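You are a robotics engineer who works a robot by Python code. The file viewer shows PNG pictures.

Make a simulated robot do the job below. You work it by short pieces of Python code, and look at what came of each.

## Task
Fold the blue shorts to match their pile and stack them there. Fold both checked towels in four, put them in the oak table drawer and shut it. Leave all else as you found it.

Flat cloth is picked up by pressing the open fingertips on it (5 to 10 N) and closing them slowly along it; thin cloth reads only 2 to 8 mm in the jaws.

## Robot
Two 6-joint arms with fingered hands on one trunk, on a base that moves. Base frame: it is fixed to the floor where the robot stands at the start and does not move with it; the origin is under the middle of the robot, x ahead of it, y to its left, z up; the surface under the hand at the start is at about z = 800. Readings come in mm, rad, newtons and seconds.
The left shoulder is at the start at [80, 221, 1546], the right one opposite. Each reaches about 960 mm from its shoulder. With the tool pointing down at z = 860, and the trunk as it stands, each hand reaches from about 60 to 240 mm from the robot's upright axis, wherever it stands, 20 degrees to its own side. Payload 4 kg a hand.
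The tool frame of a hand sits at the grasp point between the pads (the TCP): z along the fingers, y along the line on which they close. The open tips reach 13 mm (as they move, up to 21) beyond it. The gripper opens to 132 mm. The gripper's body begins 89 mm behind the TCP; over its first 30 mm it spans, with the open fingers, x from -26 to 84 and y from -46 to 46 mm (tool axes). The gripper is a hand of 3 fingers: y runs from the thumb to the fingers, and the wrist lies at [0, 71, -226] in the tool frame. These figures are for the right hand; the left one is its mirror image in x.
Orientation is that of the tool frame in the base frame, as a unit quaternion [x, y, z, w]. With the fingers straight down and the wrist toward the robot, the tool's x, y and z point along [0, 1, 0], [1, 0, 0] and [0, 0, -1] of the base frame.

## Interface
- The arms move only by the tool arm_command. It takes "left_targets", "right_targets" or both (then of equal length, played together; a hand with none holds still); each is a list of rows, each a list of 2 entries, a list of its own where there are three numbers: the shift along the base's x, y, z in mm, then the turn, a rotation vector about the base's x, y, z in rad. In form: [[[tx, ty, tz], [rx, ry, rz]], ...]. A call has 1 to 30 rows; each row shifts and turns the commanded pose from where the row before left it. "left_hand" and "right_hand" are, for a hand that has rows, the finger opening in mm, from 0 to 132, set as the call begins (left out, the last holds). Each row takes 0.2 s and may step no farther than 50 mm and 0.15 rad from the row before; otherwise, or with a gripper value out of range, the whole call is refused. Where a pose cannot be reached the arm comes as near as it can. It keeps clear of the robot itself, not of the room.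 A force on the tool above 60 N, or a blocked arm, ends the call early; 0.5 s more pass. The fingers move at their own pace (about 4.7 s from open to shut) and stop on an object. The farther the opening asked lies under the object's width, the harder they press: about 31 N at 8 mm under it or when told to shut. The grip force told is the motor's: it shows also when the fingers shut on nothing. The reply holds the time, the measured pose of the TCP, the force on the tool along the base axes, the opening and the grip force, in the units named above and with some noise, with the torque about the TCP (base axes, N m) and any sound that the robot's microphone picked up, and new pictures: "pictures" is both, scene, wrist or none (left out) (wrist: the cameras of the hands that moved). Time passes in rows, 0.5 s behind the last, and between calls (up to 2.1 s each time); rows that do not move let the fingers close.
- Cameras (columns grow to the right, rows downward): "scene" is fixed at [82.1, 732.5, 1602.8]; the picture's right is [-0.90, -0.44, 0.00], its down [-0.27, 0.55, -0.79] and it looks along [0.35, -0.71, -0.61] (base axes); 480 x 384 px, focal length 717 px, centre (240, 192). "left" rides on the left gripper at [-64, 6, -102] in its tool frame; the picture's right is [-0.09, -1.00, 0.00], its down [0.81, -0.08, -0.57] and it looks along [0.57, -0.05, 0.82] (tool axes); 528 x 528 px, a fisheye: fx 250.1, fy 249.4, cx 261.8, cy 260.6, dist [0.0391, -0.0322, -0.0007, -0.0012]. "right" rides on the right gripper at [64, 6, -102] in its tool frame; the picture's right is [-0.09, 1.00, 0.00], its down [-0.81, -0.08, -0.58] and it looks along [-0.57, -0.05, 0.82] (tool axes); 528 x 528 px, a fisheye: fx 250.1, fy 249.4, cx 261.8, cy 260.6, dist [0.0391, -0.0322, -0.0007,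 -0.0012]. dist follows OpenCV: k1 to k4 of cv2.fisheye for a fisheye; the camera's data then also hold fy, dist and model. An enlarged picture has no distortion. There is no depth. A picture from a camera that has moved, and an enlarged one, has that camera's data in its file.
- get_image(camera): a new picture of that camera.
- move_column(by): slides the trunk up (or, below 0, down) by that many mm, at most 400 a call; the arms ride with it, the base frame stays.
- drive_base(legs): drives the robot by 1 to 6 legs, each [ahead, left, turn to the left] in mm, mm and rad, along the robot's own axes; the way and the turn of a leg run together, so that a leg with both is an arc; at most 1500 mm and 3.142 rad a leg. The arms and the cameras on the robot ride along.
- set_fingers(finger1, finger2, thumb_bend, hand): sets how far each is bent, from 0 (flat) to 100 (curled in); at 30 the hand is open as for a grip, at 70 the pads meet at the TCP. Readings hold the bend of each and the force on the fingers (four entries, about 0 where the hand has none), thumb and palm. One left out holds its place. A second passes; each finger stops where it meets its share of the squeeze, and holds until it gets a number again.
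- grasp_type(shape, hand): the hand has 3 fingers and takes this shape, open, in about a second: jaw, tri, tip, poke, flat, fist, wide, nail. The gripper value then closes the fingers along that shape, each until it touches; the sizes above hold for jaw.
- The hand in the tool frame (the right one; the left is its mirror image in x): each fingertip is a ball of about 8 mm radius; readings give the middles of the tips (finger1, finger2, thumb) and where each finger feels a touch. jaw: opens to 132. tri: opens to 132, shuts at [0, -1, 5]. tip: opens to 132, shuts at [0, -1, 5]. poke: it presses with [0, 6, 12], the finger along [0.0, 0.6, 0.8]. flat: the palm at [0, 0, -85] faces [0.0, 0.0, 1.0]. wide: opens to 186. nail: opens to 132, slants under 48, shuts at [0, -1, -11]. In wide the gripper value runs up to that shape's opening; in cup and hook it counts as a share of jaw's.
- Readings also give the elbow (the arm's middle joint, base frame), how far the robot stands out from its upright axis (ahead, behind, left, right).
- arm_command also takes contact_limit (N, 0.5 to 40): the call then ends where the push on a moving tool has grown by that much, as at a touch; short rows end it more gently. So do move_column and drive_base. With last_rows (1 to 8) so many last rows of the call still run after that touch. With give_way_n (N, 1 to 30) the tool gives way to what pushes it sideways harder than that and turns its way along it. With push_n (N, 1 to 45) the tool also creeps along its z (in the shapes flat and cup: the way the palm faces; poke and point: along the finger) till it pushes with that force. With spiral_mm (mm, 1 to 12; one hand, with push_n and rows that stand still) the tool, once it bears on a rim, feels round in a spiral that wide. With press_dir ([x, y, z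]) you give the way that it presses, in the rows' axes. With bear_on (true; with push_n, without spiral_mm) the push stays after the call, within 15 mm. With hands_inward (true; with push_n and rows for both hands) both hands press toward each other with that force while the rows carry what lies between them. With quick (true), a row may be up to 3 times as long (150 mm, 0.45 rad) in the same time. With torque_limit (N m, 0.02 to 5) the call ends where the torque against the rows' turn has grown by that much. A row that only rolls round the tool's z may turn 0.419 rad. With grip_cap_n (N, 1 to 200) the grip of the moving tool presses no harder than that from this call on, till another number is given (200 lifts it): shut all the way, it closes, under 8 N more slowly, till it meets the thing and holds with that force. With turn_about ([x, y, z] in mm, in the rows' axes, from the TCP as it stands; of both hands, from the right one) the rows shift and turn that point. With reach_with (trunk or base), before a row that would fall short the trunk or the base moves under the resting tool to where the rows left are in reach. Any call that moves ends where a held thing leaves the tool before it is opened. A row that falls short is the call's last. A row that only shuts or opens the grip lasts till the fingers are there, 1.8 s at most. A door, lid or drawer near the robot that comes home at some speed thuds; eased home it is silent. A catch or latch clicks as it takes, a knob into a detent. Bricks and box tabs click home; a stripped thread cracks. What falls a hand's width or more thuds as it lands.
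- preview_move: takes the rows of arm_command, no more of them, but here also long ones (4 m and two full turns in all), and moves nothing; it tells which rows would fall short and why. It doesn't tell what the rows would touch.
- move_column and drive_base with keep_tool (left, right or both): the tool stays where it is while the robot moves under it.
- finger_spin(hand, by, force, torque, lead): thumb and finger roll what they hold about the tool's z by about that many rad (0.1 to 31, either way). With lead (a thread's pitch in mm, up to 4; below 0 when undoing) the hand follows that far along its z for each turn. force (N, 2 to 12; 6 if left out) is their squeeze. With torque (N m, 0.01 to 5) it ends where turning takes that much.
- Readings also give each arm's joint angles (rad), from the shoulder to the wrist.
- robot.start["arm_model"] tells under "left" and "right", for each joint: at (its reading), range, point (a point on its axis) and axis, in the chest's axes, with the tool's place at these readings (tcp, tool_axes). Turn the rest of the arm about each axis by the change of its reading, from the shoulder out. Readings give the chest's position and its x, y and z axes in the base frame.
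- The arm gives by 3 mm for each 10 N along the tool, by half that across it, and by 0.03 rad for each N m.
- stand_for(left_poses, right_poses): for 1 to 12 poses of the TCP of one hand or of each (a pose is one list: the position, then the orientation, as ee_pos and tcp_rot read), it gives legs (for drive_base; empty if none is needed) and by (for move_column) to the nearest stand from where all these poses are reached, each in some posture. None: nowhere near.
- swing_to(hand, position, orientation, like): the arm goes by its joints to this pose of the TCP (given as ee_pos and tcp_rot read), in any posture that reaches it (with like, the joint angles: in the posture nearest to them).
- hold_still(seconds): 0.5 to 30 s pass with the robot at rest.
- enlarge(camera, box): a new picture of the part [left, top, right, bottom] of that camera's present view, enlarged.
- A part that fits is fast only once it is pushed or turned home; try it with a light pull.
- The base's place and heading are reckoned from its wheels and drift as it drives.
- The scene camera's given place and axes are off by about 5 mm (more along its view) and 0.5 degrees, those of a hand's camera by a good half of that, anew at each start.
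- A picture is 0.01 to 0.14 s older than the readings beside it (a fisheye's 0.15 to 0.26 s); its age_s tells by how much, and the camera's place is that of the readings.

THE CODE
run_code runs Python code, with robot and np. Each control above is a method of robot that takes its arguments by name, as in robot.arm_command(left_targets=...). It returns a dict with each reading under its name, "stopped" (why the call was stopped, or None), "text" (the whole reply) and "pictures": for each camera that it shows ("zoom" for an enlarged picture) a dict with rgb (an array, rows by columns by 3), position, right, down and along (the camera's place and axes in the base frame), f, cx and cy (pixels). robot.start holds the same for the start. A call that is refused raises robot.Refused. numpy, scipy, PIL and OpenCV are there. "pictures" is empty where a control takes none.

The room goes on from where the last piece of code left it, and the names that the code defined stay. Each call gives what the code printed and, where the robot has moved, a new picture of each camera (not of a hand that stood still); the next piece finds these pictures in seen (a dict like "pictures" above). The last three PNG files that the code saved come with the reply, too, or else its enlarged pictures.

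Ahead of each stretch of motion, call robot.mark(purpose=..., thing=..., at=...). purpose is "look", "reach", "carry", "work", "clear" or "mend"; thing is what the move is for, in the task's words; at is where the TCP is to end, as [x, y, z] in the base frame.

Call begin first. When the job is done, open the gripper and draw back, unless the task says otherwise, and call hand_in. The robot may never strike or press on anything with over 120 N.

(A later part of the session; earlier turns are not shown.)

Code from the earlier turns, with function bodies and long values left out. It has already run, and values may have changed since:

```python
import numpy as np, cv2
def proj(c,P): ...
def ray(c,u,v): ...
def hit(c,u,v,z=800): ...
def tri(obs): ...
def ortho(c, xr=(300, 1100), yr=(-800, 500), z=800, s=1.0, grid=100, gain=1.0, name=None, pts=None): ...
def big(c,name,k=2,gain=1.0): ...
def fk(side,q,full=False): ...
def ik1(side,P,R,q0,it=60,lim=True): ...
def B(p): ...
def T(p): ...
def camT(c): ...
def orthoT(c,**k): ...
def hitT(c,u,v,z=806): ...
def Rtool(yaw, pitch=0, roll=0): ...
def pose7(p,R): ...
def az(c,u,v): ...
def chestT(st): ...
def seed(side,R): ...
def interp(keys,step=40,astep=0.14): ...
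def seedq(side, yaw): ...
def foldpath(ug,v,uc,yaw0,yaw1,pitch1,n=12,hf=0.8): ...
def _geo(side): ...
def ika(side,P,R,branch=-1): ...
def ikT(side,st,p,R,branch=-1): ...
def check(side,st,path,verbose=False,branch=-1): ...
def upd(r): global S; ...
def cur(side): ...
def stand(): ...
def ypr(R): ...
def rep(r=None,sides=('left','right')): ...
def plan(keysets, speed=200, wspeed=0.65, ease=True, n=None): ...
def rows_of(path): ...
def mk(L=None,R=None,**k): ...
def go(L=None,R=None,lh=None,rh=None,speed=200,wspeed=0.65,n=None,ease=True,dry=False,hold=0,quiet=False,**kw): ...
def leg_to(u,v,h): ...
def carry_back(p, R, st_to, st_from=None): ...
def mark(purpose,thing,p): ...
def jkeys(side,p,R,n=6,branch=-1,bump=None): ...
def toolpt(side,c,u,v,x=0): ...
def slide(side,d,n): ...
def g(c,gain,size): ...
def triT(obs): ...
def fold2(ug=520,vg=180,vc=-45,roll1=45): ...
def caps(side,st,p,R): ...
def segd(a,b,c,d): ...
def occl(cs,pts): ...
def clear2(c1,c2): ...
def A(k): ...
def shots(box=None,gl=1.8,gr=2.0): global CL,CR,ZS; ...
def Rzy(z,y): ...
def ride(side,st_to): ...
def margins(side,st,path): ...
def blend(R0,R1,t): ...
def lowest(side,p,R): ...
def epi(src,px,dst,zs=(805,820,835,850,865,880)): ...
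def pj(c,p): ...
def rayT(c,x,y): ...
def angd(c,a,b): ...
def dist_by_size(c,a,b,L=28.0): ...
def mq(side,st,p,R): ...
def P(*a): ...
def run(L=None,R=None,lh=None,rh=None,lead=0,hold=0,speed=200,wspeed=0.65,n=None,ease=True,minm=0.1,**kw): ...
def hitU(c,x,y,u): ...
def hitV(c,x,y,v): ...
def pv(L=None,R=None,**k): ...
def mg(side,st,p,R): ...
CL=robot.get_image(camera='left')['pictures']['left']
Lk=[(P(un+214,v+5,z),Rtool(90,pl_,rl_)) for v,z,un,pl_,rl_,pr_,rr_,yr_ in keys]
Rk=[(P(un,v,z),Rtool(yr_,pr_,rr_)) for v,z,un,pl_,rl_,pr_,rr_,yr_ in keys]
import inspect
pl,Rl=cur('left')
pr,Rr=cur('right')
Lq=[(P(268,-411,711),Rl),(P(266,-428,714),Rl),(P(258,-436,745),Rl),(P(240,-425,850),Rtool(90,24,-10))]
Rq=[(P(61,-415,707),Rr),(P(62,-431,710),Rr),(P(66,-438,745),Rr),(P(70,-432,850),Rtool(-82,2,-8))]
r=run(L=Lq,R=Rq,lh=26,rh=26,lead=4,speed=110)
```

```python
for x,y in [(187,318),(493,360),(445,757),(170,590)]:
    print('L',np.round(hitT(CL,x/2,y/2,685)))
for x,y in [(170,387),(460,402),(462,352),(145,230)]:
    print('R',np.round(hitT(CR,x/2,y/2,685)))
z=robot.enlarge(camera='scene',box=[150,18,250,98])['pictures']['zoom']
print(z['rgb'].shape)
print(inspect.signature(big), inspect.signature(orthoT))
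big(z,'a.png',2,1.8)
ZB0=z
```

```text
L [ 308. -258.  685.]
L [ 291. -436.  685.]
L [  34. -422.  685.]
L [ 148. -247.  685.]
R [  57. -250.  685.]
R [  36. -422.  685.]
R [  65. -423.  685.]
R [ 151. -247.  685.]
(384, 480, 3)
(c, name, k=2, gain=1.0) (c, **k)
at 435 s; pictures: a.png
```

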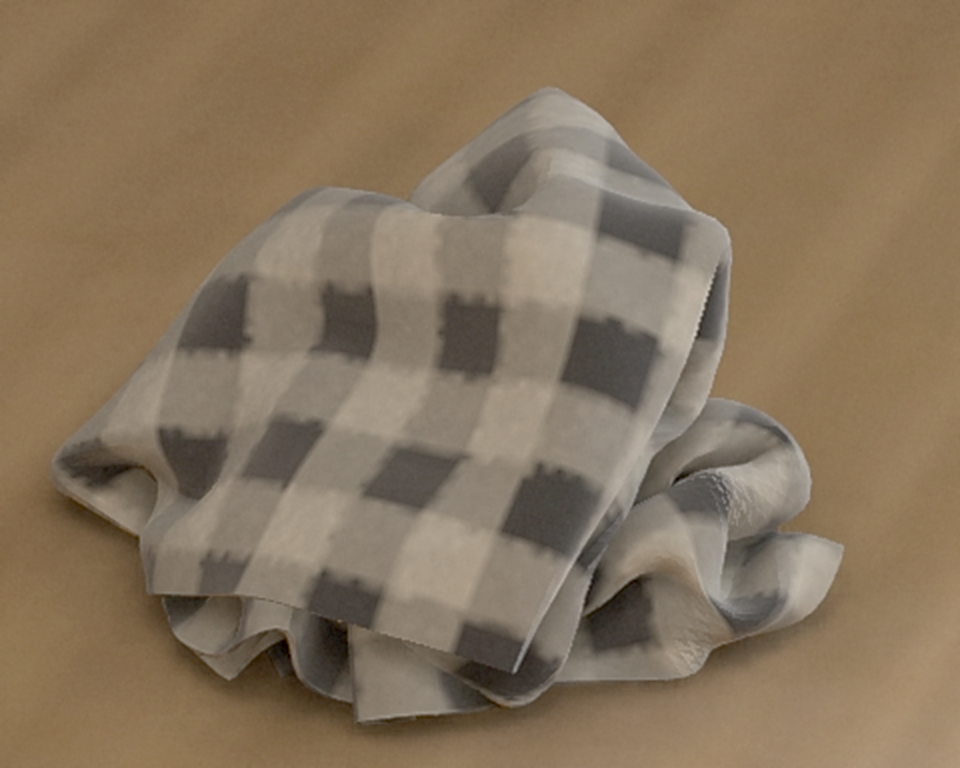

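```python
for nm,(x,y,zz) in {'A':(516,670,825),'low':(357,722,806),'right':(843,545,815),'left':(232,678,806),'Aedge':(148,595,830),'Along':(728,250,850),'farleft':(55,470,815),'top':(550,90,840)}.items():
    print(nm,np.round(hitT(ZB0,x/2,y/2,zz)))
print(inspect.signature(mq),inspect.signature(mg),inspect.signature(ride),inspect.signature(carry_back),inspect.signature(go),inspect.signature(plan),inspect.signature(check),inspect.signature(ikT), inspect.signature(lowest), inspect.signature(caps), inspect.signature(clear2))
for ch in (1474,1400,1330):
    st=(-28,-305,0,ch)
    for yaw in (-90,0,60,90,120,150,180):
        print(ch,yaw,[mq('right',st,P(690,-605,820),Rtool(yaw,pt,0)) for pt in (0,15)])
```

```text
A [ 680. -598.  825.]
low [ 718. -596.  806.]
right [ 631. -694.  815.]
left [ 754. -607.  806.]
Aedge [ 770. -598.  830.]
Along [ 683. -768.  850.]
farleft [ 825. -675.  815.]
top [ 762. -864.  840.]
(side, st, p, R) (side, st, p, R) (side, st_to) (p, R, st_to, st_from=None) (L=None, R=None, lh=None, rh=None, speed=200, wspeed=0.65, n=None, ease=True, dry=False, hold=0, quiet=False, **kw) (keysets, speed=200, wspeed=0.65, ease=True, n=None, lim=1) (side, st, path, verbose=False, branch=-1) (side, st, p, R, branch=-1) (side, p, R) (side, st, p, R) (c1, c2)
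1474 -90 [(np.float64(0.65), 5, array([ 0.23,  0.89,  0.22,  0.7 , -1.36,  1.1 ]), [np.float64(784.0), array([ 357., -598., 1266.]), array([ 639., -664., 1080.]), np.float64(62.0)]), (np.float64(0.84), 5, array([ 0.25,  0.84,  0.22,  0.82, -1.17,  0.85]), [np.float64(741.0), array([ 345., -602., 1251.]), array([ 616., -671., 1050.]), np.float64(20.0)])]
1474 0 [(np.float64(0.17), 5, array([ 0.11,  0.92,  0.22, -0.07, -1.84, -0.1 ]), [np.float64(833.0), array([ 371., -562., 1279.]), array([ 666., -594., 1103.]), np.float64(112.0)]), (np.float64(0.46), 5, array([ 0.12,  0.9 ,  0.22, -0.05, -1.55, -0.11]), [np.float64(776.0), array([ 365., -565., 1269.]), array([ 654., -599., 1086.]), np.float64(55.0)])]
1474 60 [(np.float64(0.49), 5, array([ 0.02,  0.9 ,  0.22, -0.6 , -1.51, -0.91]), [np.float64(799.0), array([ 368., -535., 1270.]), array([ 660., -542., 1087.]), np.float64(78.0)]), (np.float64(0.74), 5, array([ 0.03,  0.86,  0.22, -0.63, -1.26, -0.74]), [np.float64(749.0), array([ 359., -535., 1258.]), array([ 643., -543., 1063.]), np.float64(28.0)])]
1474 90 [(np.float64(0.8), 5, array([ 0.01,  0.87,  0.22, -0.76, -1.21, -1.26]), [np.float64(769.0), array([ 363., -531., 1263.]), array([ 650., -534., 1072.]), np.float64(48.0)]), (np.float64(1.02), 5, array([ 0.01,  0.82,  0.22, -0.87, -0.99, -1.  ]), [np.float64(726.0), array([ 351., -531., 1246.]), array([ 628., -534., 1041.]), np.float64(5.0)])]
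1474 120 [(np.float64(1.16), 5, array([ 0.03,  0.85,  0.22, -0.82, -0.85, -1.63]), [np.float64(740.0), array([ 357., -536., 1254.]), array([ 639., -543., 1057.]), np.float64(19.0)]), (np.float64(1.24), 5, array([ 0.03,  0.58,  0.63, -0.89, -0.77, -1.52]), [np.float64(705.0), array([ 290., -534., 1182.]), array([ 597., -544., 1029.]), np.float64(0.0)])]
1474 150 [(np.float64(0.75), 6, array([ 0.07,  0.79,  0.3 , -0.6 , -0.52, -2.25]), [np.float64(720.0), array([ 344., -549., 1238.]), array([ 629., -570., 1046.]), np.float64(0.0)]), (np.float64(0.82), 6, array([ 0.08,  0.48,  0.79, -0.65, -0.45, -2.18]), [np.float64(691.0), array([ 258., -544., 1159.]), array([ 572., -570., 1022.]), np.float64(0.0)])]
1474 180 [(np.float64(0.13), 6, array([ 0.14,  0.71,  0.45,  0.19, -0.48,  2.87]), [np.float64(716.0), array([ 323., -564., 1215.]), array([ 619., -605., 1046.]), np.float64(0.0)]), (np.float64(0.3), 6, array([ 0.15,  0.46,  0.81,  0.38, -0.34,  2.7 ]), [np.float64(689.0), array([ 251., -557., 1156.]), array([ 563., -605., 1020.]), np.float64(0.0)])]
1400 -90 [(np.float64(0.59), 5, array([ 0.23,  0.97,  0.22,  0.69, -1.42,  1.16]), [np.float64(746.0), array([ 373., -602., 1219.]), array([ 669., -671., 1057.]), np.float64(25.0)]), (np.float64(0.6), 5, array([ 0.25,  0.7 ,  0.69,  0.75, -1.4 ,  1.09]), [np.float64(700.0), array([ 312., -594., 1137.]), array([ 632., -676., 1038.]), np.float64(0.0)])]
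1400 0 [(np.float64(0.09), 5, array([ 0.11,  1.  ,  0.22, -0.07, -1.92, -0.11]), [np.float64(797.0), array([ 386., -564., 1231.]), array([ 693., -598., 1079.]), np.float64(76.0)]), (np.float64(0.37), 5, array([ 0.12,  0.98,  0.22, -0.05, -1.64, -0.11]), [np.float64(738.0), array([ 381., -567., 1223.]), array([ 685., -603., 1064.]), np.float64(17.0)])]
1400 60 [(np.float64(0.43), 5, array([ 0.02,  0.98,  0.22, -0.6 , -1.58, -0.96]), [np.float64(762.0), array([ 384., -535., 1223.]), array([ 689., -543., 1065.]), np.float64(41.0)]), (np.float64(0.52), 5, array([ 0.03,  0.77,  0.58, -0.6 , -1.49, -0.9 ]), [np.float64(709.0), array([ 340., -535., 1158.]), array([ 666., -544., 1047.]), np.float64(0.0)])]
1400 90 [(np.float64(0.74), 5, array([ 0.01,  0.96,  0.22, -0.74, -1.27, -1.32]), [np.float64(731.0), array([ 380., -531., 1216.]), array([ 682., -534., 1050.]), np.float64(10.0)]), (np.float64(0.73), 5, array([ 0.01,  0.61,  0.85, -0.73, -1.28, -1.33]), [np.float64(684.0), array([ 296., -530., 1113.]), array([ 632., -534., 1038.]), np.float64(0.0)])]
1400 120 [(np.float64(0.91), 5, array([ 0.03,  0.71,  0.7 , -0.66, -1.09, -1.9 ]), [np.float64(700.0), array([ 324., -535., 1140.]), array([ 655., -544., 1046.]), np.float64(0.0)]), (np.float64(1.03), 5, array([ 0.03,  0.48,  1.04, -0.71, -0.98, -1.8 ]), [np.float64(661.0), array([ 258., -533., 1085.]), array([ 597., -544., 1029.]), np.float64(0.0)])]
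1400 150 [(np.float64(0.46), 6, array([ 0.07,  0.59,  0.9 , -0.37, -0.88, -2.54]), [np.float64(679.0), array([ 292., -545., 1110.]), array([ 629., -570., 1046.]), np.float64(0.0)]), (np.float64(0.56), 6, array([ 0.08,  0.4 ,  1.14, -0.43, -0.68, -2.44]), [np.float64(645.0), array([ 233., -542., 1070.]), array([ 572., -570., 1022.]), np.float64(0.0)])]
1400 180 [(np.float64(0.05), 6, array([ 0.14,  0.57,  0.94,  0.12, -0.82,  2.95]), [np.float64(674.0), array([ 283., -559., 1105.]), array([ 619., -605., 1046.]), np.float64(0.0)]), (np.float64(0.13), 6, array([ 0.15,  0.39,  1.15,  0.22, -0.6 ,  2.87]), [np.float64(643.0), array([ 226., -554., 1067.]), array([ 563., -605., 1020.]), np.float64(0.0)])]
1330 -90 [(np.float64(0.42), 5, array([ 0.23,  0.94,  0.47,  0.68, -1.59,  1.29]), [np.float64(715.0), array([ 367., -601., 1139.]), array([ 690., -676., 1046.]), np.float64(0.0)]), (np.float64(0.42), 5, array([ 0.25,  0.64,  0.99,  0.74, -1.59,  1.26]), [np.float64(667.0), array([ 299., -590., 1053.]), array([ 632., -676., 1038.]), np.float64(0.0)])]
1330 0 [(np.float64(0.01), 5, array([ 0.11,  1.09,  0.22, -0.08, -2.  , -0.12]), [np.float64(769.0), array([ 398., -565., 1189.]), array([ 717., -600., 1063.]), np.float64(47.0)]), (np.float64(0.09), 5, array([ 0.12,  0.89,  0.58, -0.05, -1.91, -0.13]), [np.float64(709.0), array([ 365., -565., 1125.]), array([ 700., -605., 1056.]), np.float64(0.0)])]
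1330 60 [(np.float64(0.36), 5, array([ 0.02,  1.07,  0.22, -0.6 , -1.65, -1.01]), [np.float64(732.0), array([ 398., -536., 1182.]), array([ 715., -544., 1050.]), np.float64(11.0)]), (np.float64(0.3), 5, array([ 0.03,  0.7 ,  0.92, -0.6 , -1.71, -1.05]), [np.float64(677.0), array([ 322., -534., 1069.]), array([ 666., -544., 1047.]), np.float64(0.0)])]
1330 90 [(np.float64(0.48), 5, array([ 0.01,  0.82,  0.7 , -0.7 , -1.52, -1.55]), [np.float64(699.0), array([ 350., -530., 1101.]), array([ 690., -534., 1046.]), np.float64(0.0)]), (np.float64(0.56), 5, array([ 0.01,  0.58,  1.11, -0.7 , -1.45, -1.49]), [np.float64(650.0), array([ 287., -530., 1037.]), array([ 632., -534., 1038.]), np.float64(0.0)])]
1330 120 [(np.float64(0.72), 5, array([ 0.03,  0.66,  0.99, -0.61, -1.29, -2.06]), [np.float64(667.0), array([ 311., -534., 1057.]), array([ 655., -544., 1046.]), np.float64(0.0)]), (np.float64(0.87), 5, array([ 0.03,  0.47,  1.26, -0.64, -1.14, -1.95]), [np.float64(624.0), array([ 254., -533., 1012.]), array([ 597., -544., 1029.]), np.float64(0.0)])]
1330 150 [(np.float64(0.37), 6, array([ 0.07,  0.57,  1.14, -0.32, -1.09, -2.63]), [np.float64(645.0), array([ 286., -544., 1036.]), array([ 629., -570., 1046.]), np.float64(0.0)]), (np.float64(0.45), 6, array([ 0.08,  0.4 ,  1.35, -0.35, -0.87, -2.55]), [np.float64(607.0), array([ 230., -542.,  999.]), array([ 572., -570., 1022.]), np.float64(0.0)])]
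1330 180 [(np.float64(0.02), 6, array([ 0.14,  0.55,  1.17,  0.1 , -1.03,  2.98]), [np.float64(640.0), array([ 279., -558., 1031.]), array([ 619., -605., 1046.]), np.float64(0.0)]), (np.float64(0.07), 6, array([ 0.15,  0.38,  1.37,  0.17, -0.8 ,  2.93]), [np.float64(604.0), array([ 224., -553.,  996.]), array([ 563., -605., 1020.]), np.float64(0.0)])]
at 435 s; pictures: none, as the robot has not moved
```

```python
Rq=[(P(150,-470,930),Rtool(-55,18,-4)),(P(290,-550,975),Rtool(10,34,0)),(P(400,-610,980),Rtool(60,26,0)),(P(450,-630,975),Rtool(90,15,0))]
Lq=[(P(240,-380,900),Rtool(88,25,-10)),(P(240,-280,945),Rtool(75,30,-10)),(P(240,-190,960),Rtool(55,38,-10)),(P(240,-140,960),Rtool(40,42,-10))]
go(L=Lq,R=Rq,speed=220,dry=True)
print(pv(Lq,Rq,speed=220))
```

```text
plan left 25 rows D 408..568 margin 0.35 (j5@25) jump 0.08 elz 1097 elu -211..-103 elv -93..-56
plan right 25 rows D 398..588 margin -0.14 (j5@10) jump 0.16 elz 1097 elu -257..52 elv -551..-518
right hand would fall short: row 7, 8, 9, 10, 11, 12, 14, 15, 16, 17, 18, 19, 20, 21, 22, 23, 24, 25 (row 7: joint 5 at its end (1 is at the shoulder); short by 15.0 mm and 0.087 rad; another posture of the arm reaches the last pose; with reach_with the robot looks for a place from which the rows are in reach)
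left fingertips at the last pose, as now bent (base frame): [[280.0, -89.0, 971.0], [266.0, -75.0, 958.0], [253.0, -116.0, 949.0]]
right fingertips at the last pose, as now bent (base frame): [[534.0, -528.0, 967.0], [557.0, -524.0, 972.0], [552.0, -569.0, 971.0]]
['right hand would fall short: row 7, 8, 9, 10, 11, 12, 14, 15, 16, 17, 18, 19, 20, 21, 22, 23, 24, 25 (row 7: joint 5 at its end (1 is at the shoulder); short by 15.0 mm and 0.087 rad; another posture of the arm reaches the last pose; with reach_with the robot looks for a place from which the rows are in reach)']
at 435 s; pictures: scene
```

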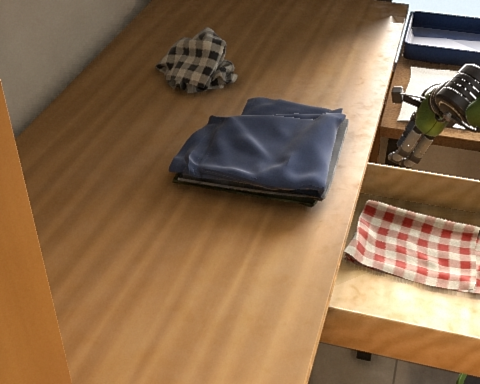

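```python
Rq=[(P(160,-470,905),Rtool(-62,24,-4)),(P(290,-530,945),Rtool(-15,44,0)),(P(380,-585,965),Rtool(40,40,0)),(P(430,-618,972),Rtool(72,27,0)),(P(450,-630,972),Rtool(92,16,0))]
go(L=Lq,R=Rq,speed=220,wspeed=0.7,dry=True,quiet=True)
print(pv(Lq,Rq,speed=220,wspeed=0.7))
```

```text
Traceback (most recent call last):
  File "code231", line 2, in <module>
    go(L=Lq,R=Rq,speed=220,wspeed=0.7,dry=True,quiet=True)
    ~~^^^^^^^^^^^^^^^^^^^^^^^^^^^^^^^^^^^^^^^^^^^^^^^^^^^^
ValueError: The length of `y` along `axis`=0 doesn't match the length of `x`
at 435 s; pictures: none, as the robot has not moved
```

```python
Lq=[(P(240,-385,895),Rtool(88,25,-10)),(P(240,-305,940),Rtool(78,29,-10)),(P(240,-220,958),Rtool(62,35,-10)),(P(240,-165,960),Rtool(48,40,-10)),(P(240,-140,960),Rtool(40,42,-10))]
go(L=Lq,R=Rq,speed=220,wspeed=0.7,dry=True,quiet=True)
print(pv(Lq,Rq,speed=220,wspeed=0.7))
```

```text
plan left 25 rows D 408..568 margin 0.35 (j5@25) jump 0.08 elz 1097 elu -211..-103 elv -93..-55
plan right 25 rows D 411..585 margin 0.17 (j5@13) jump 0.18 elz 1097 elu -257..45 elv -551..-515
every row is in reach
left fingertips at the last pose, as now bent (base frame): [[280.0, -89.0, 972.0], [266.0, -75.0, 958.0], [253.0, -116.0, 949.0]]
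right fingertips at the last pose, as now bent (base frame): [[533.0, -529.0, 964.0], [556.0, -524.0, 969.0], [553.0, -568.0, 968.0]]
['every row is in reach']
at 435 s; pictures: scene
```

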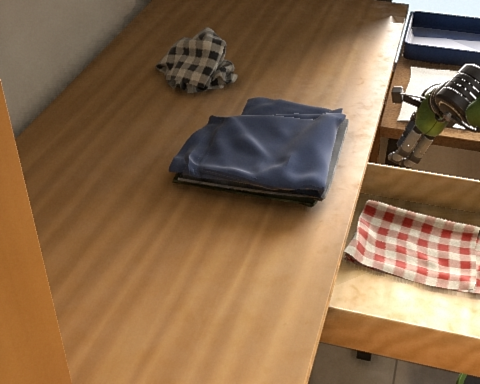

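```python
Lq=[(P(243,-350,905),Rtool(86,26,-10)),(P(243,-270,945),Rtool(74,30,-10)),(P(240,-205,958),Rtool(60,35,-10)),(P(240,-160,960),Rtool(47,40,-10)),(P(240,-140,960),Rtool(40,42,-10))]
Rq=[(P(140,-490,905),Rtool(-62,24,-4)),(P(280,-545,945),Rtool(-15,44,0)),(P(380,-590,965),Rtool(40,40,0)),(P(430,-618,972),Rtool(72,27,0)),(P(450,-630,972),Rtool(92,16,0))]
st=stand()
out=plan({'left':Lq,'right':Rq},220,0.7) if False else None
try:
    for kl,kr in zip([cur('left')]+Lq,[cur('right')]+Rq):
        print(clear2(caps('left',st,*kl),caps('right',st,*kr)))
except Exception as e: print(e)
go(L=Lq,R=Rq,speed=220,wspeed=0.7,dry=True,quiet=True)
```

```text
-11.620318272578693
62.46190002389213
164.17555360060297
258.33191470213734
302.21775106179115
320.96887957524194
plan left 25 rows D 408..568 margin 0.35 (j5@25) jump 0.10 elz 1097 elu -211..-103 elv -93..-57
plan right 25 rows D 401..585 margin 0.17 (j5@13) jump 0.20 elz 1097 elu -269..45 elv -551..-505
every row is in reach
left fingertips at the last pose, as now bent (base frame): [[280.0, -89.0, 971.0], [266.0, -74.0, 958.0], [253.0, -116.0, 949.0]]
right fingertips at the last pose, as now bent (base frame): [[534.0, -528.0, 964.0], [556.0, -524.0, 969.0], [553.0, -568.0, 968.0]]
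at 435 s; pictures: scene
```

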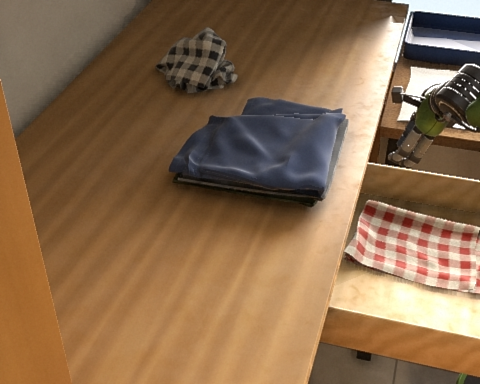

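```python
mark('reach','black checked towel',P(624,-639,972))
r=run(L=Lq,R=Rq,rh=34,lh=34,speed=220,wspeed=0.7)
r=robot.drive_base(legs=[leg_to(-30,-303,0)]); upd(r); print(r['stopped']); rep(r,('left','right'))
shots(gl=2.0,gr=2.2)
```

```text
plan left 25 D 408..568 margin 0.35 (j5@25) jump 0.10 elz 1097 elu -211..-103 elv -93..-57
plan right 25 D 401..585 margin 0.17 (j5@13) jump 0.20 elz 1097 elu -269..45 elv -551..-505
  | left joints allow a turn about the tool's z of: [3.84, -2.094]
  | right joints allow a turn about the tool's z of: [0.873, -1.222]
left [ 240.1 -140.   960.4] [ 51.8  42.7 -10.4] F [-1.4 -1.  -0.3] gap 34.3 grip 0.1 ff [0.1, 0.0, 0.0, 0.0, 0.1, 0.0] q [ 0.06 -0.35  2.16  0.61 -1.65  0.59]
right [ 450.  -629.9  971.3] [92.  15.8  0.1] F [-0.1 -0.8  1. ] gap 33.3 grip 0.0 ff [0.0, 0.0, 0.1, 0.0, 0.0, 0.0] q [ 0.09  0.36  1.47 -0.67 -1.48 -1.66]
stand [-202.2 -296.3   -0.2 1474.7] t 440.2
None
left [ 409.9 -143.4  960.2] [ 52.2  42.6 -10. ] F [-1.1  0.3 -0.1] gap 34.3 grip 0.1 ff [0.0, 0.0, 0.1, 0.0, 0.1, 0.0] q [ 0.06 -0.35  2.16  0.61 -1.65  0.59]
right [ 622.8 -631.8  972.1] [92.3 15.8  0.3] F [-0.3 -0.2  1.5] gap 33.3 grip 0.1 ff [0.1, 0.0, 0.0, 0.0, 0.0, 0.0] q [ 0.09  0.36  1.48 -0.67 -1.48 -1.66]
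stand [ -31.1 -298.4    0.6 1474.7] t 442.6
at 443 s; pictures: scene, right, left, a.png, b.png, c.png
```

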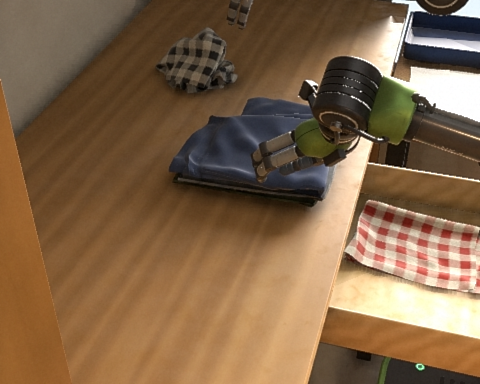

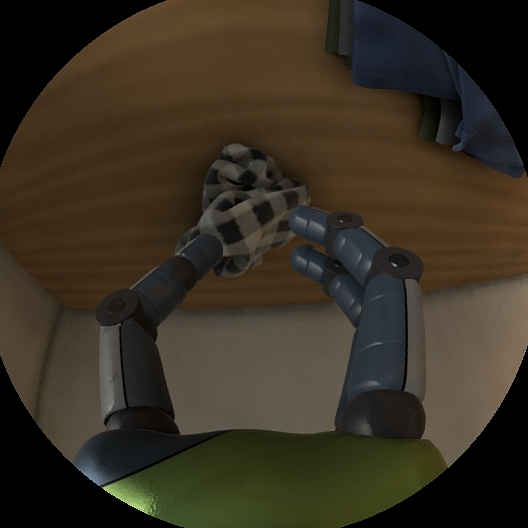

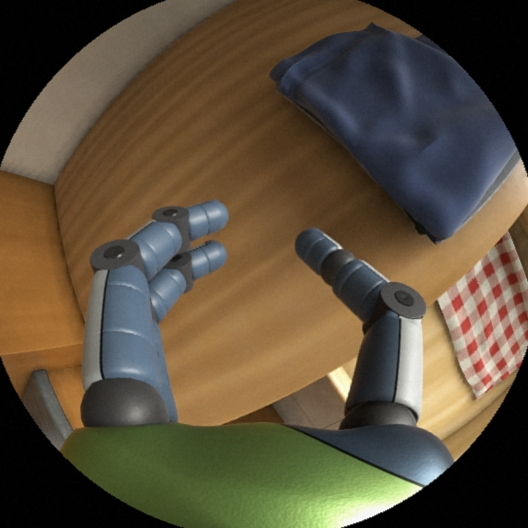

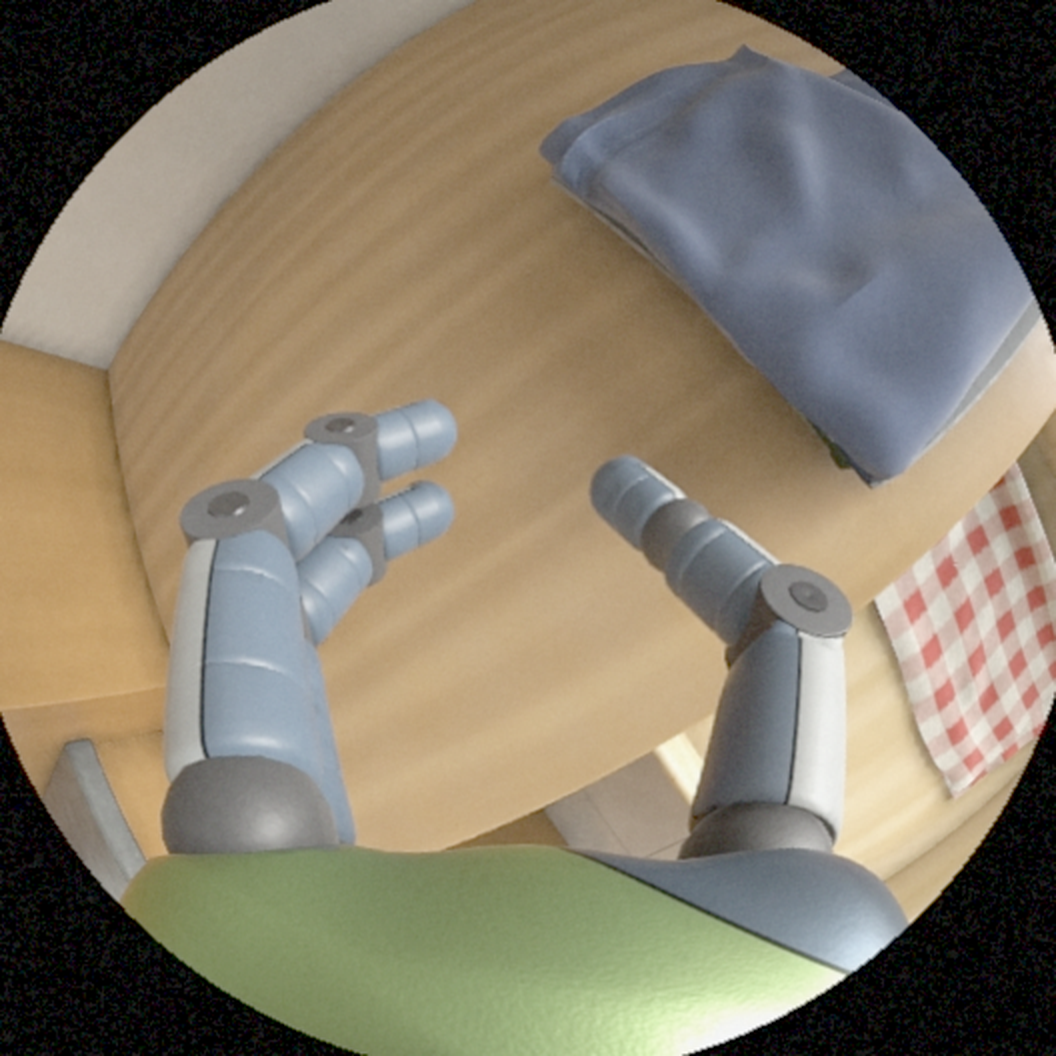

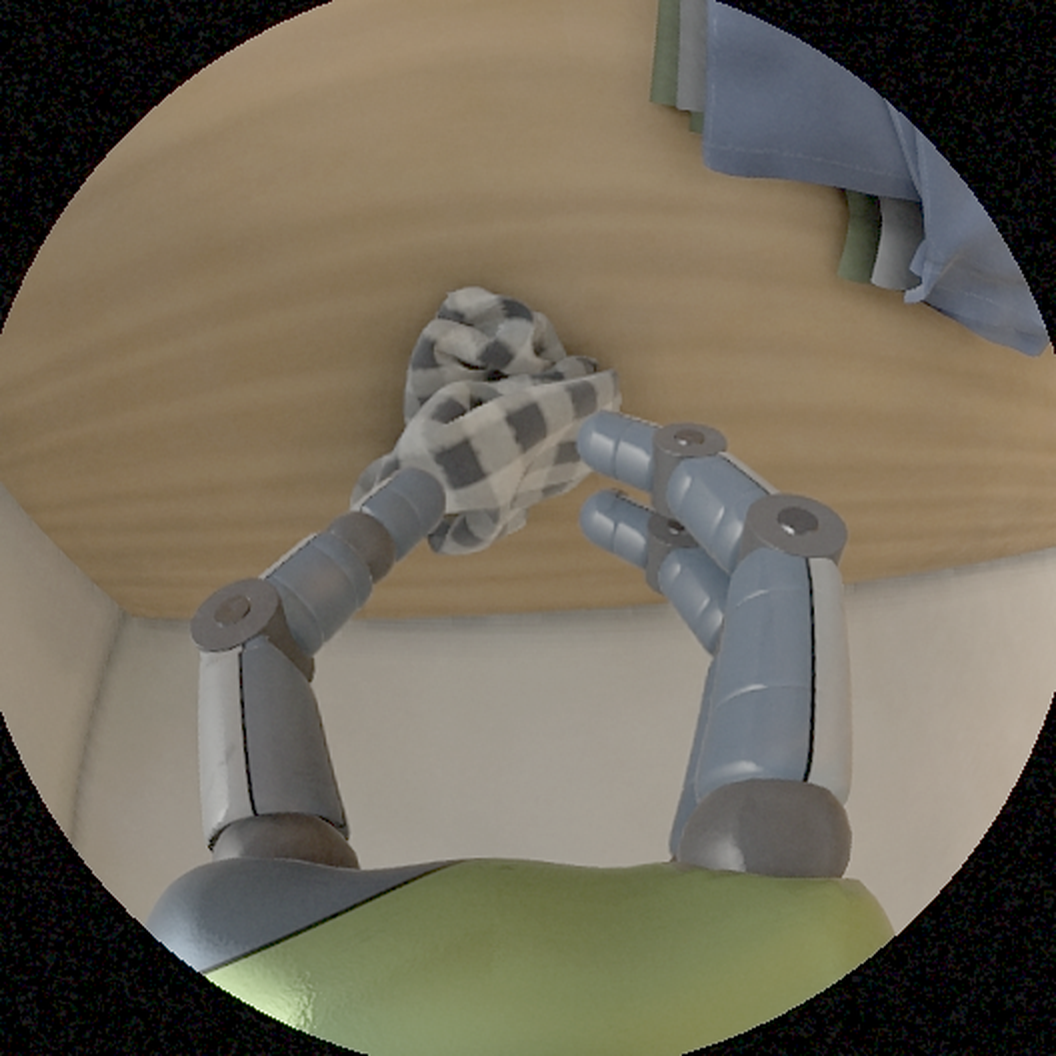

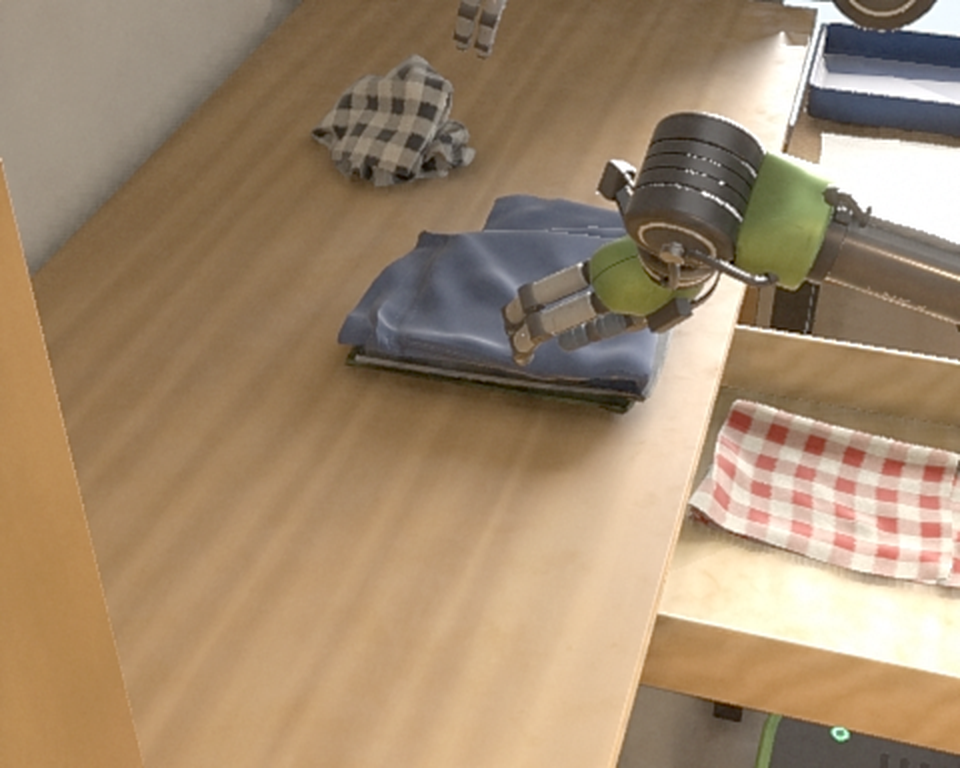

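```python
z=robot.enlarge(camera='right',box=[175,130,325,280])['pictures']['zoom']; ZB1=z
big(z,'a.png',2,2.4)
z=robot.enlarge(camera='right',box=[240,150,325,235])['pictures']['zoom']; ZB2=z
big(z,'b.png',2,2.4)
z=robot.enlarge(camera='scene',box=[172,55,242,100])['pictures']['zoom']; ZB3=z
big(z,'c.png',2,1.9)
```

```text
at 443 s; pictures: a.png, b.png, c.png
```

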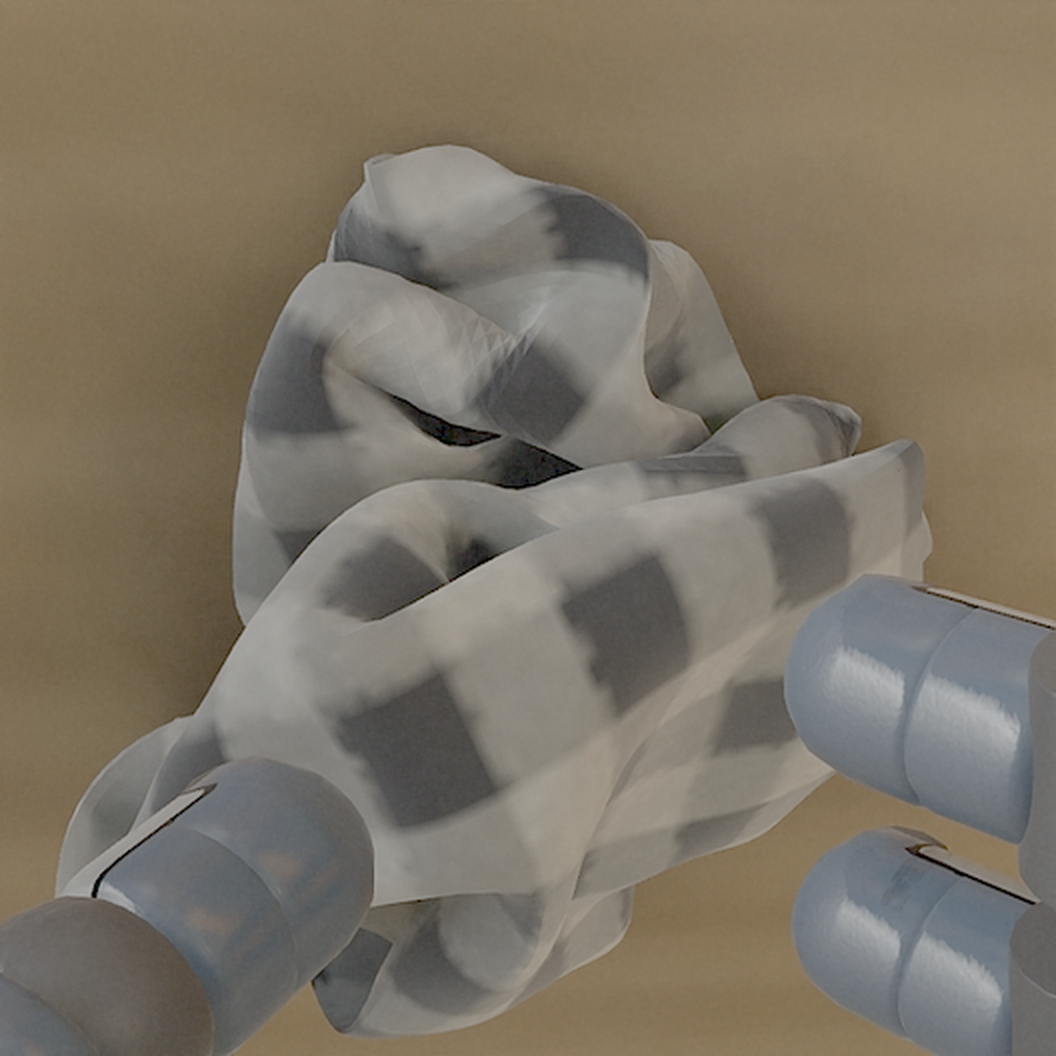

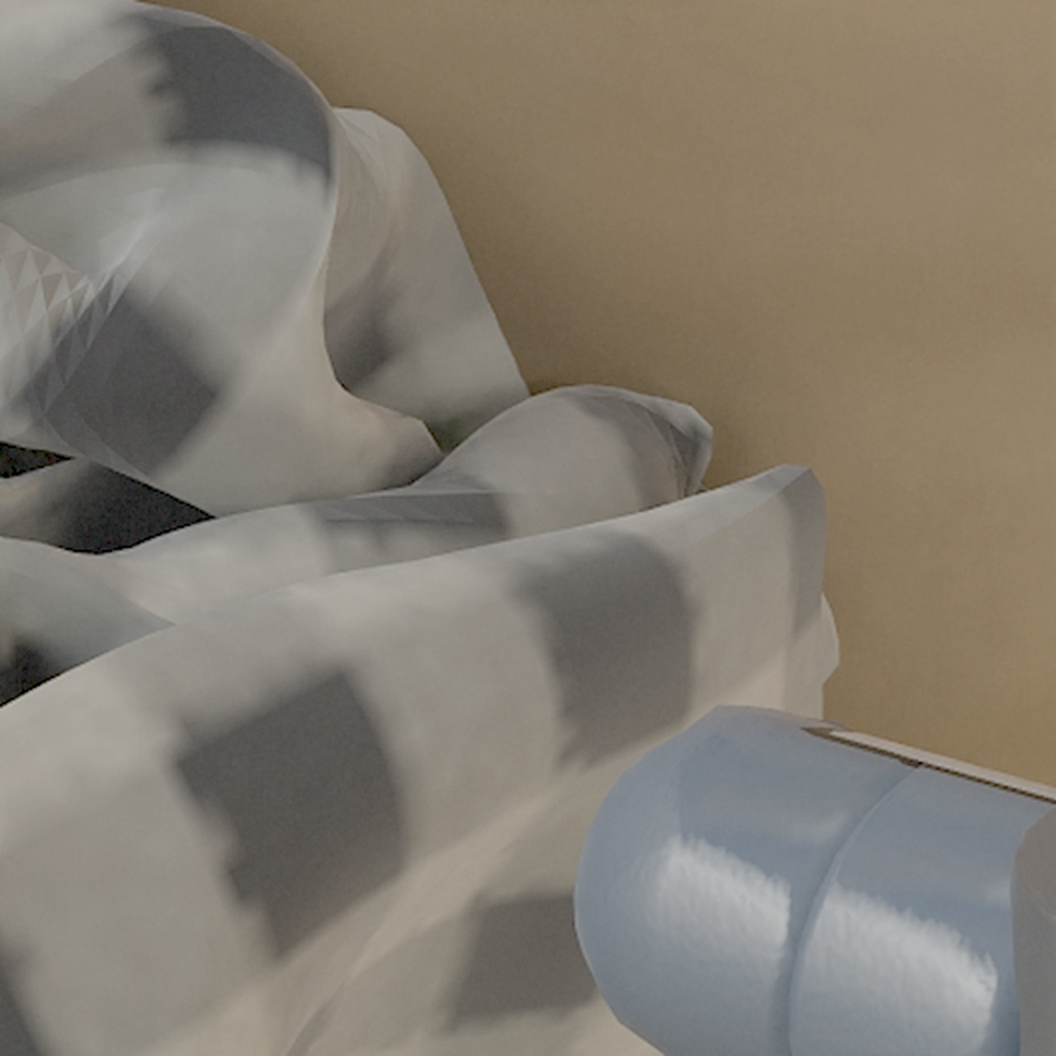

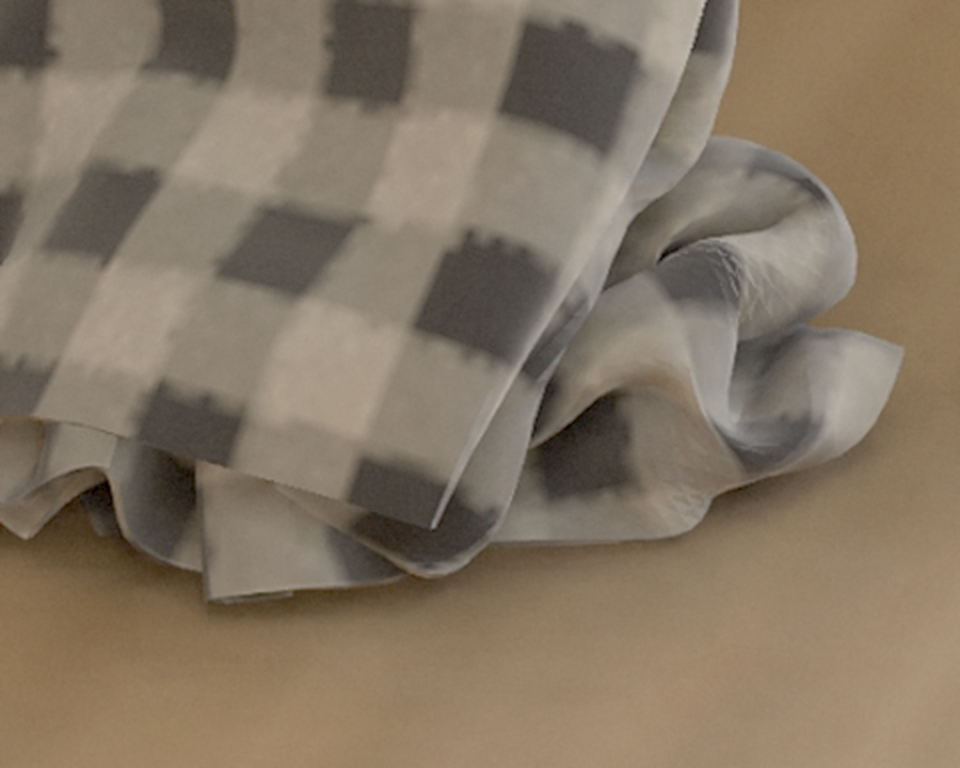

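```python
z=robot.enlarge(camera='right',box=[210,135,280,195])['pictures']['zoom']; ZB4=z
big(z,'a.png',2,2.6)
z=robot.enlarge(camera='scene',box=[210,55,245,90])['pictures']['zoom']; ZB5=z
big(z,'b.png',2,2.0)
z=robot.enlarge(camera='scene',box=[152,55,212,98])['pictures']['zoom']; ZB6=z
big(z,'c.png',2,2.0)
print(triT([(ZB3,903/2,347/2),(ZB1,366/2,165/2)]))
print(triT([(ZB3,435/2,527/2),(ZB1,912/2,442/2)]))
print(triT([(ZB3,430/2,577/2),(ZB1,860/2,420/2)]))
```

```text
(array([ 626. , -663.7,  834.1]), array([5.2, 5.2]))
(array([ 676.9, -584.3,  834.2]), array([2.7, 2.7]))
(array([ 680.7, -590.8,  821.2]), array([3., 3.]))
at 443 s; pictures: a.png, b.png, c.png
```

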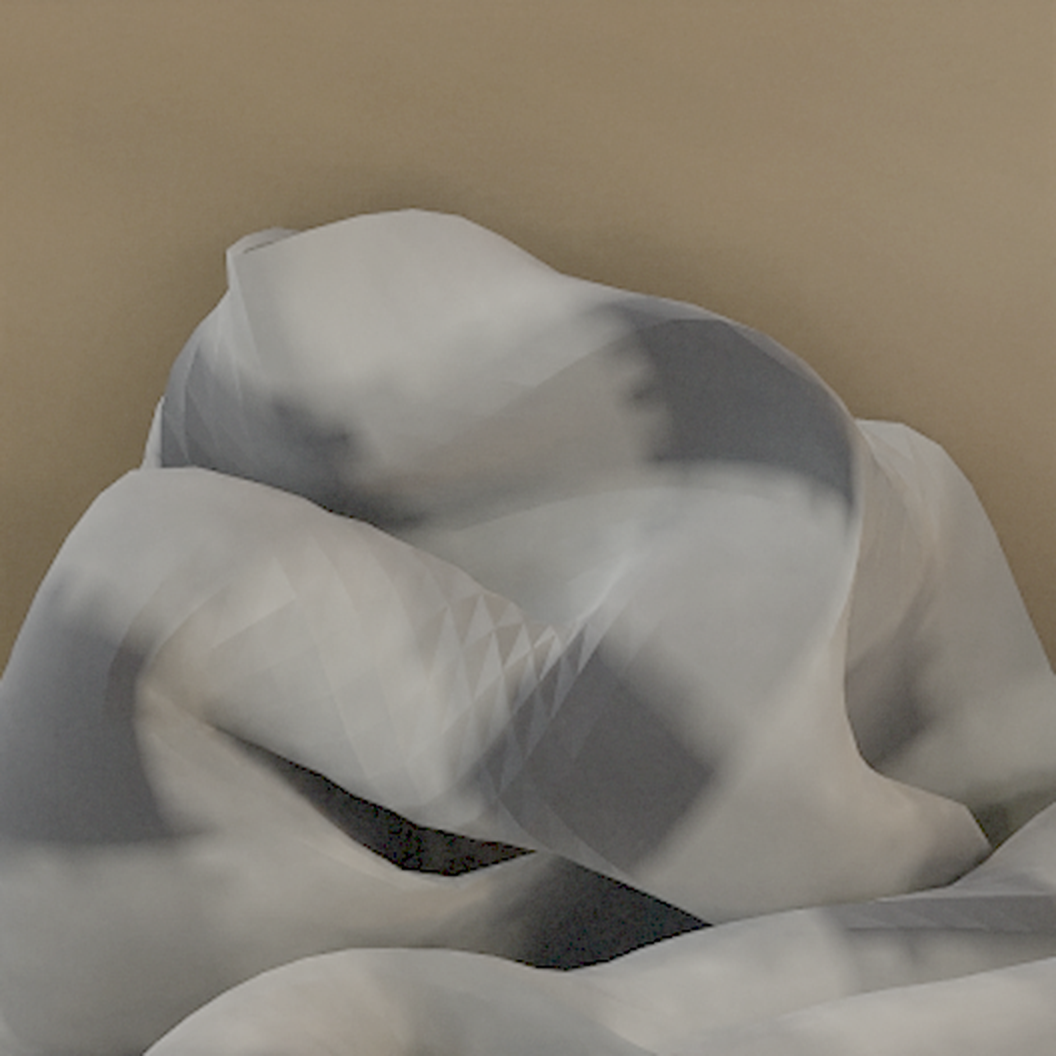

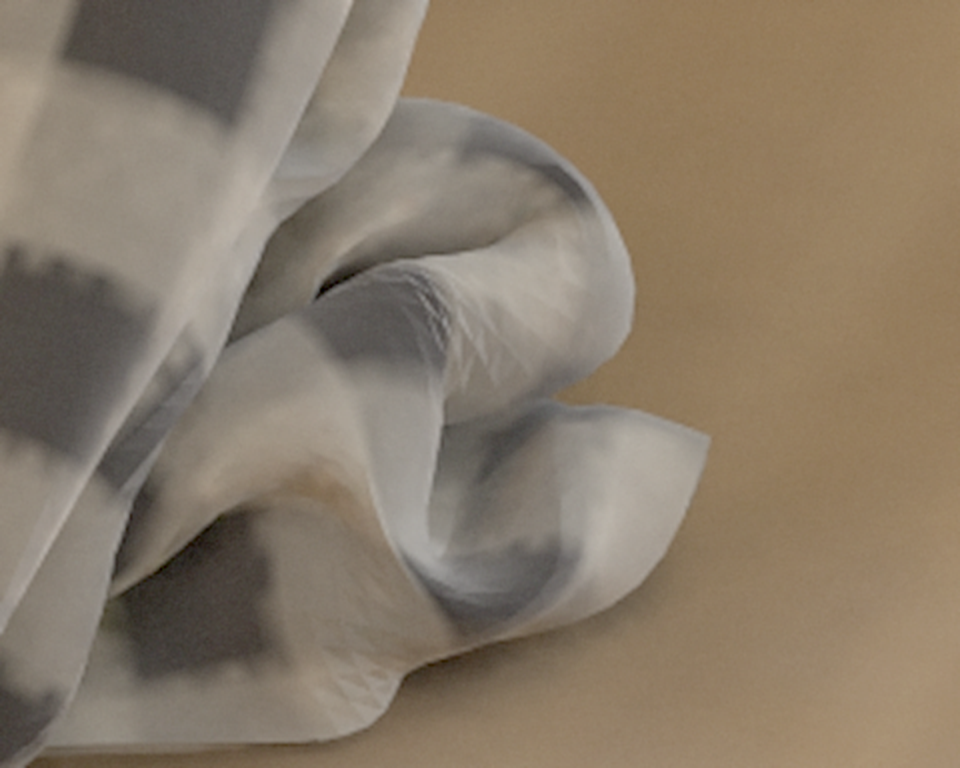

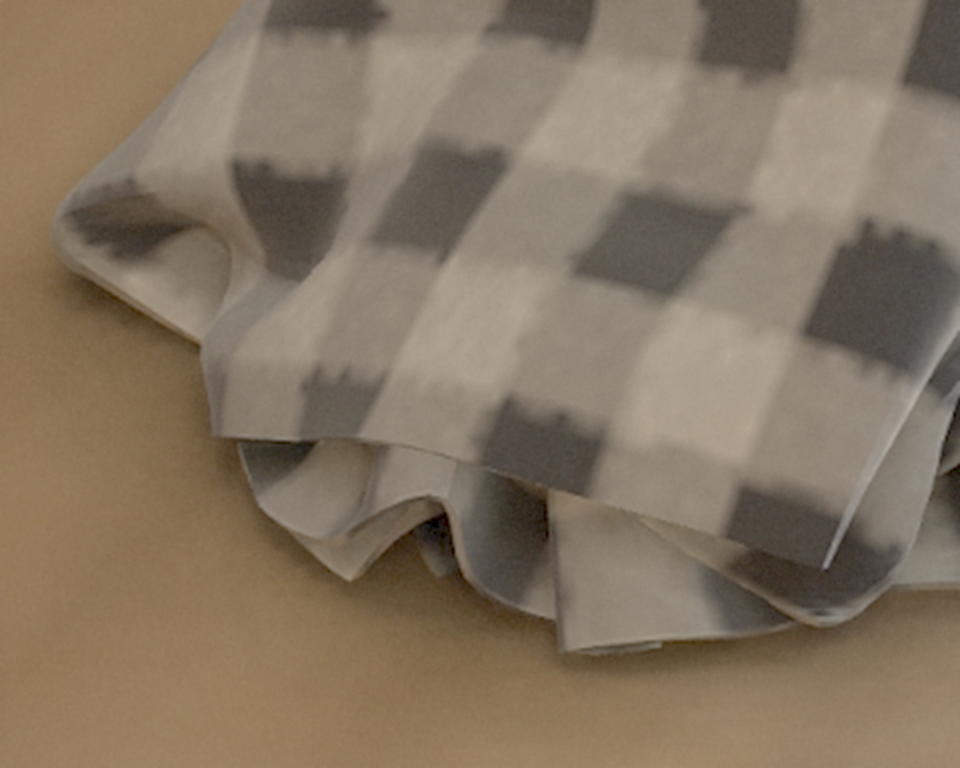

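```python
for nm,(x,y,zz) in {'lowedge1':(755,400,804),'lowedge2':(690,255,806),'fold mid':(640,510,842),'fold far':(380,620,850),'bulge':(650,395,830),'2nd fold':(790,397,824)}.items():
    print(nm,np.round(hitT(ZB1,x/2,y/2,zz)))
print('dark sq1',triT([(ZB0,550/2,510/2),(ZB1,805/2,540/2)]))
print('dark sq2',triT([(ZB0,612/2,360/2),(ZB1,625/2,630/2)]))
print('dark sq3',triT([(ZB0,642/2,230/2),(ZB1,415/2,750/2)]))
Rq=[(P(650,-620,930),Rtool(125,14,0)),(P(680,-608,875),Rtool(152,11,0)),(P(686,-607,830),Rtool(158,10,0))]
go(R=Rq,speed=180,dry=True,quiet=True)
```

```text
lowedge1 [ 690. -607.  804.]
lowedge2 [ 662. -618.  806.]
fold mid [ 685. -628.  842.]
fold far [ 698. -672.  850.]
bulge [ 672. -626.  830.]
2nd fold [ 677. -603.  824.]
dark sq1 (array([ 673.5, -604.4,  864.5]), array([1.4, 1.4]))
dark sq2 (array([ 667. , -630.8,  890.2]), array([1.5, 1.5]))
dark sq3 (array([ 668.1, -657.6,  909.8]), array([1.5, 1.5]))
plan right 11 rows D 584..689 margin 0.39 (j6@11) jump 0.15 elz 1134 elu 212..263 elv -543..-532
every row is in reach
right fingertips at the last pose, as now bent (base frame): [[751.0, -492.0, 820.0], [757.0, -468.0, 821.0], [803.0, -491.0, 830.0]]
at 443 s; pictures: scene
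```

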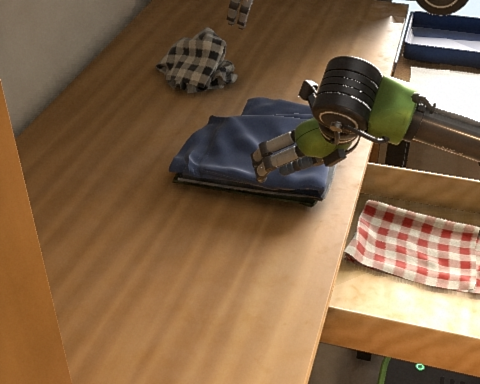

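```python
print('lump dark sq',triT([(ZB5,375/2,315/2),(ZB1,545/2,385/2)]))
print('lump dark sq b',triT([(ZB5,510/2,585/2),(ZB1,595/2,235/2)]))
print('top col2 sq',triT([(ZB0,412/2,475/2),(ZB1,765/2,712/2)]))
print('top col3 sq',triT([(ZB0,282/2,448/2),(ZB1,715/2,830/2)]))
G=P(672,-614,868)
for y in [(-0.83,-0.2,-0.5),(-0.8,0.1,-0.6),(-0.75,0.3,-0.7)]:
    R=Rzy(np.array([0.55,-0.40,-0.73]),np.array(y))
    print(np.round(ypr(R)),mq('right',stand(),G,R)[:3],[np.round(G+R@np.array(t)) for t in ([12,30,5],[-12,30,5],[0,-31,4])])
```

```text
lump dark sq (array([ 651.2, -640.6,  854.5]), array([2.5, 2.5]))
lump dark sq b (array([ 638. , -633. ,  831.7]), array([5.9, 5.9]))
top col2 sq (array([ 707.7, -609.4,  865.1]), array([0.6, 0.6]))
top col3 sq (array([ 741.4, -617.4,  861.6]), array([0.9, 0.9]))
[-166.   37.  -29.] (np.float64(1.06), 6, array([ 0.05,  0.21,  1.11, -1.64, -0.13, -1.94])) [array([ 649., -633.,  854.]), array([ 650., -611.,  844.]), array([ 700., -609.,  881.])]
[174.  37. -29.] (np.float64(1.02), 4, array([ 0.01,  0.23,  1.06, -1.84, -0.39, -1.49])) [array([ 648., -624.,  849.]), array([ 655., -603.,  842.]), array([ 698., -618.,  885.])]
[158.  37. -29.] (np.float64(1.05), 4, array([-0.02,  0.26,  1.01, -1.81, -0.55, -1.34])) [array([ 648., -618.,  846.]), array([ 660., -597.,  843.]), array([ 696., -624.,  886.])]
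at 443 s; pictures: none, as the robot has not moved
```

```python
for nm,(x,y,zz) in {'blue r':(706,170,855),'green r':(650,100,810),'green':(840,278,810),'blue':(905,300,850),'blue l':(1040,355,855)}.items():
    print(nm,np.round(hitT(CR,x/2,y/2,zz)))
G=P(674,-606,862); RG=Rzy(np.array([0.52,-0.38,-0.76]),np.array([-0.75,0.3,-0.66]))
print(np.round(ypr(RG)),[np.round(G+RG@np.array(t)) for t in ([12,30,5],[-12,30,5],[0,-31,4],[20,58,-35],[-20,58,-35],[28,46,-89],[64,6,-102])])
Rq=[(P(625,-600,950),blend(cur('right')[1],RG,0.55)),(G-RG[:,2]*55,blend(cur('right')[1],RG,0.95)),(G,RG)]
go(R=Rq,speed=150,dry=True,quiet=True)
```

```text
blue r [ 570. -558.  855.]
green r [ 545. -570.  810.]
green [ 628. -452.  810.]
blue [ 617. -435.  850.]
blue l [ 626. -289.  855.]
[158.  34. -27.] [array([ 650., -610.,  841.]), array([ 661., -589.,  838.]), array([ 698., -616.,  879.]), array([ 605., -594.,  854.]), array([ 623., -558.,  849.]), array([ 582., -583.,  904.]), array([ 587., -622.,  944.])]
plan right 12 rows D 576..665 margin 0.53 (j5@0) jump 0.17 elz 1110 elu 146..219 elv -533..-509
every row is in reach
right fingertips at the last pose, as now bent (base frame): [[745.0, -496.0, 844.0], [753.0, -473.0, 840.0], [787.0, -492.0, 875.0]]
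at 443 s; pictures: scene
```

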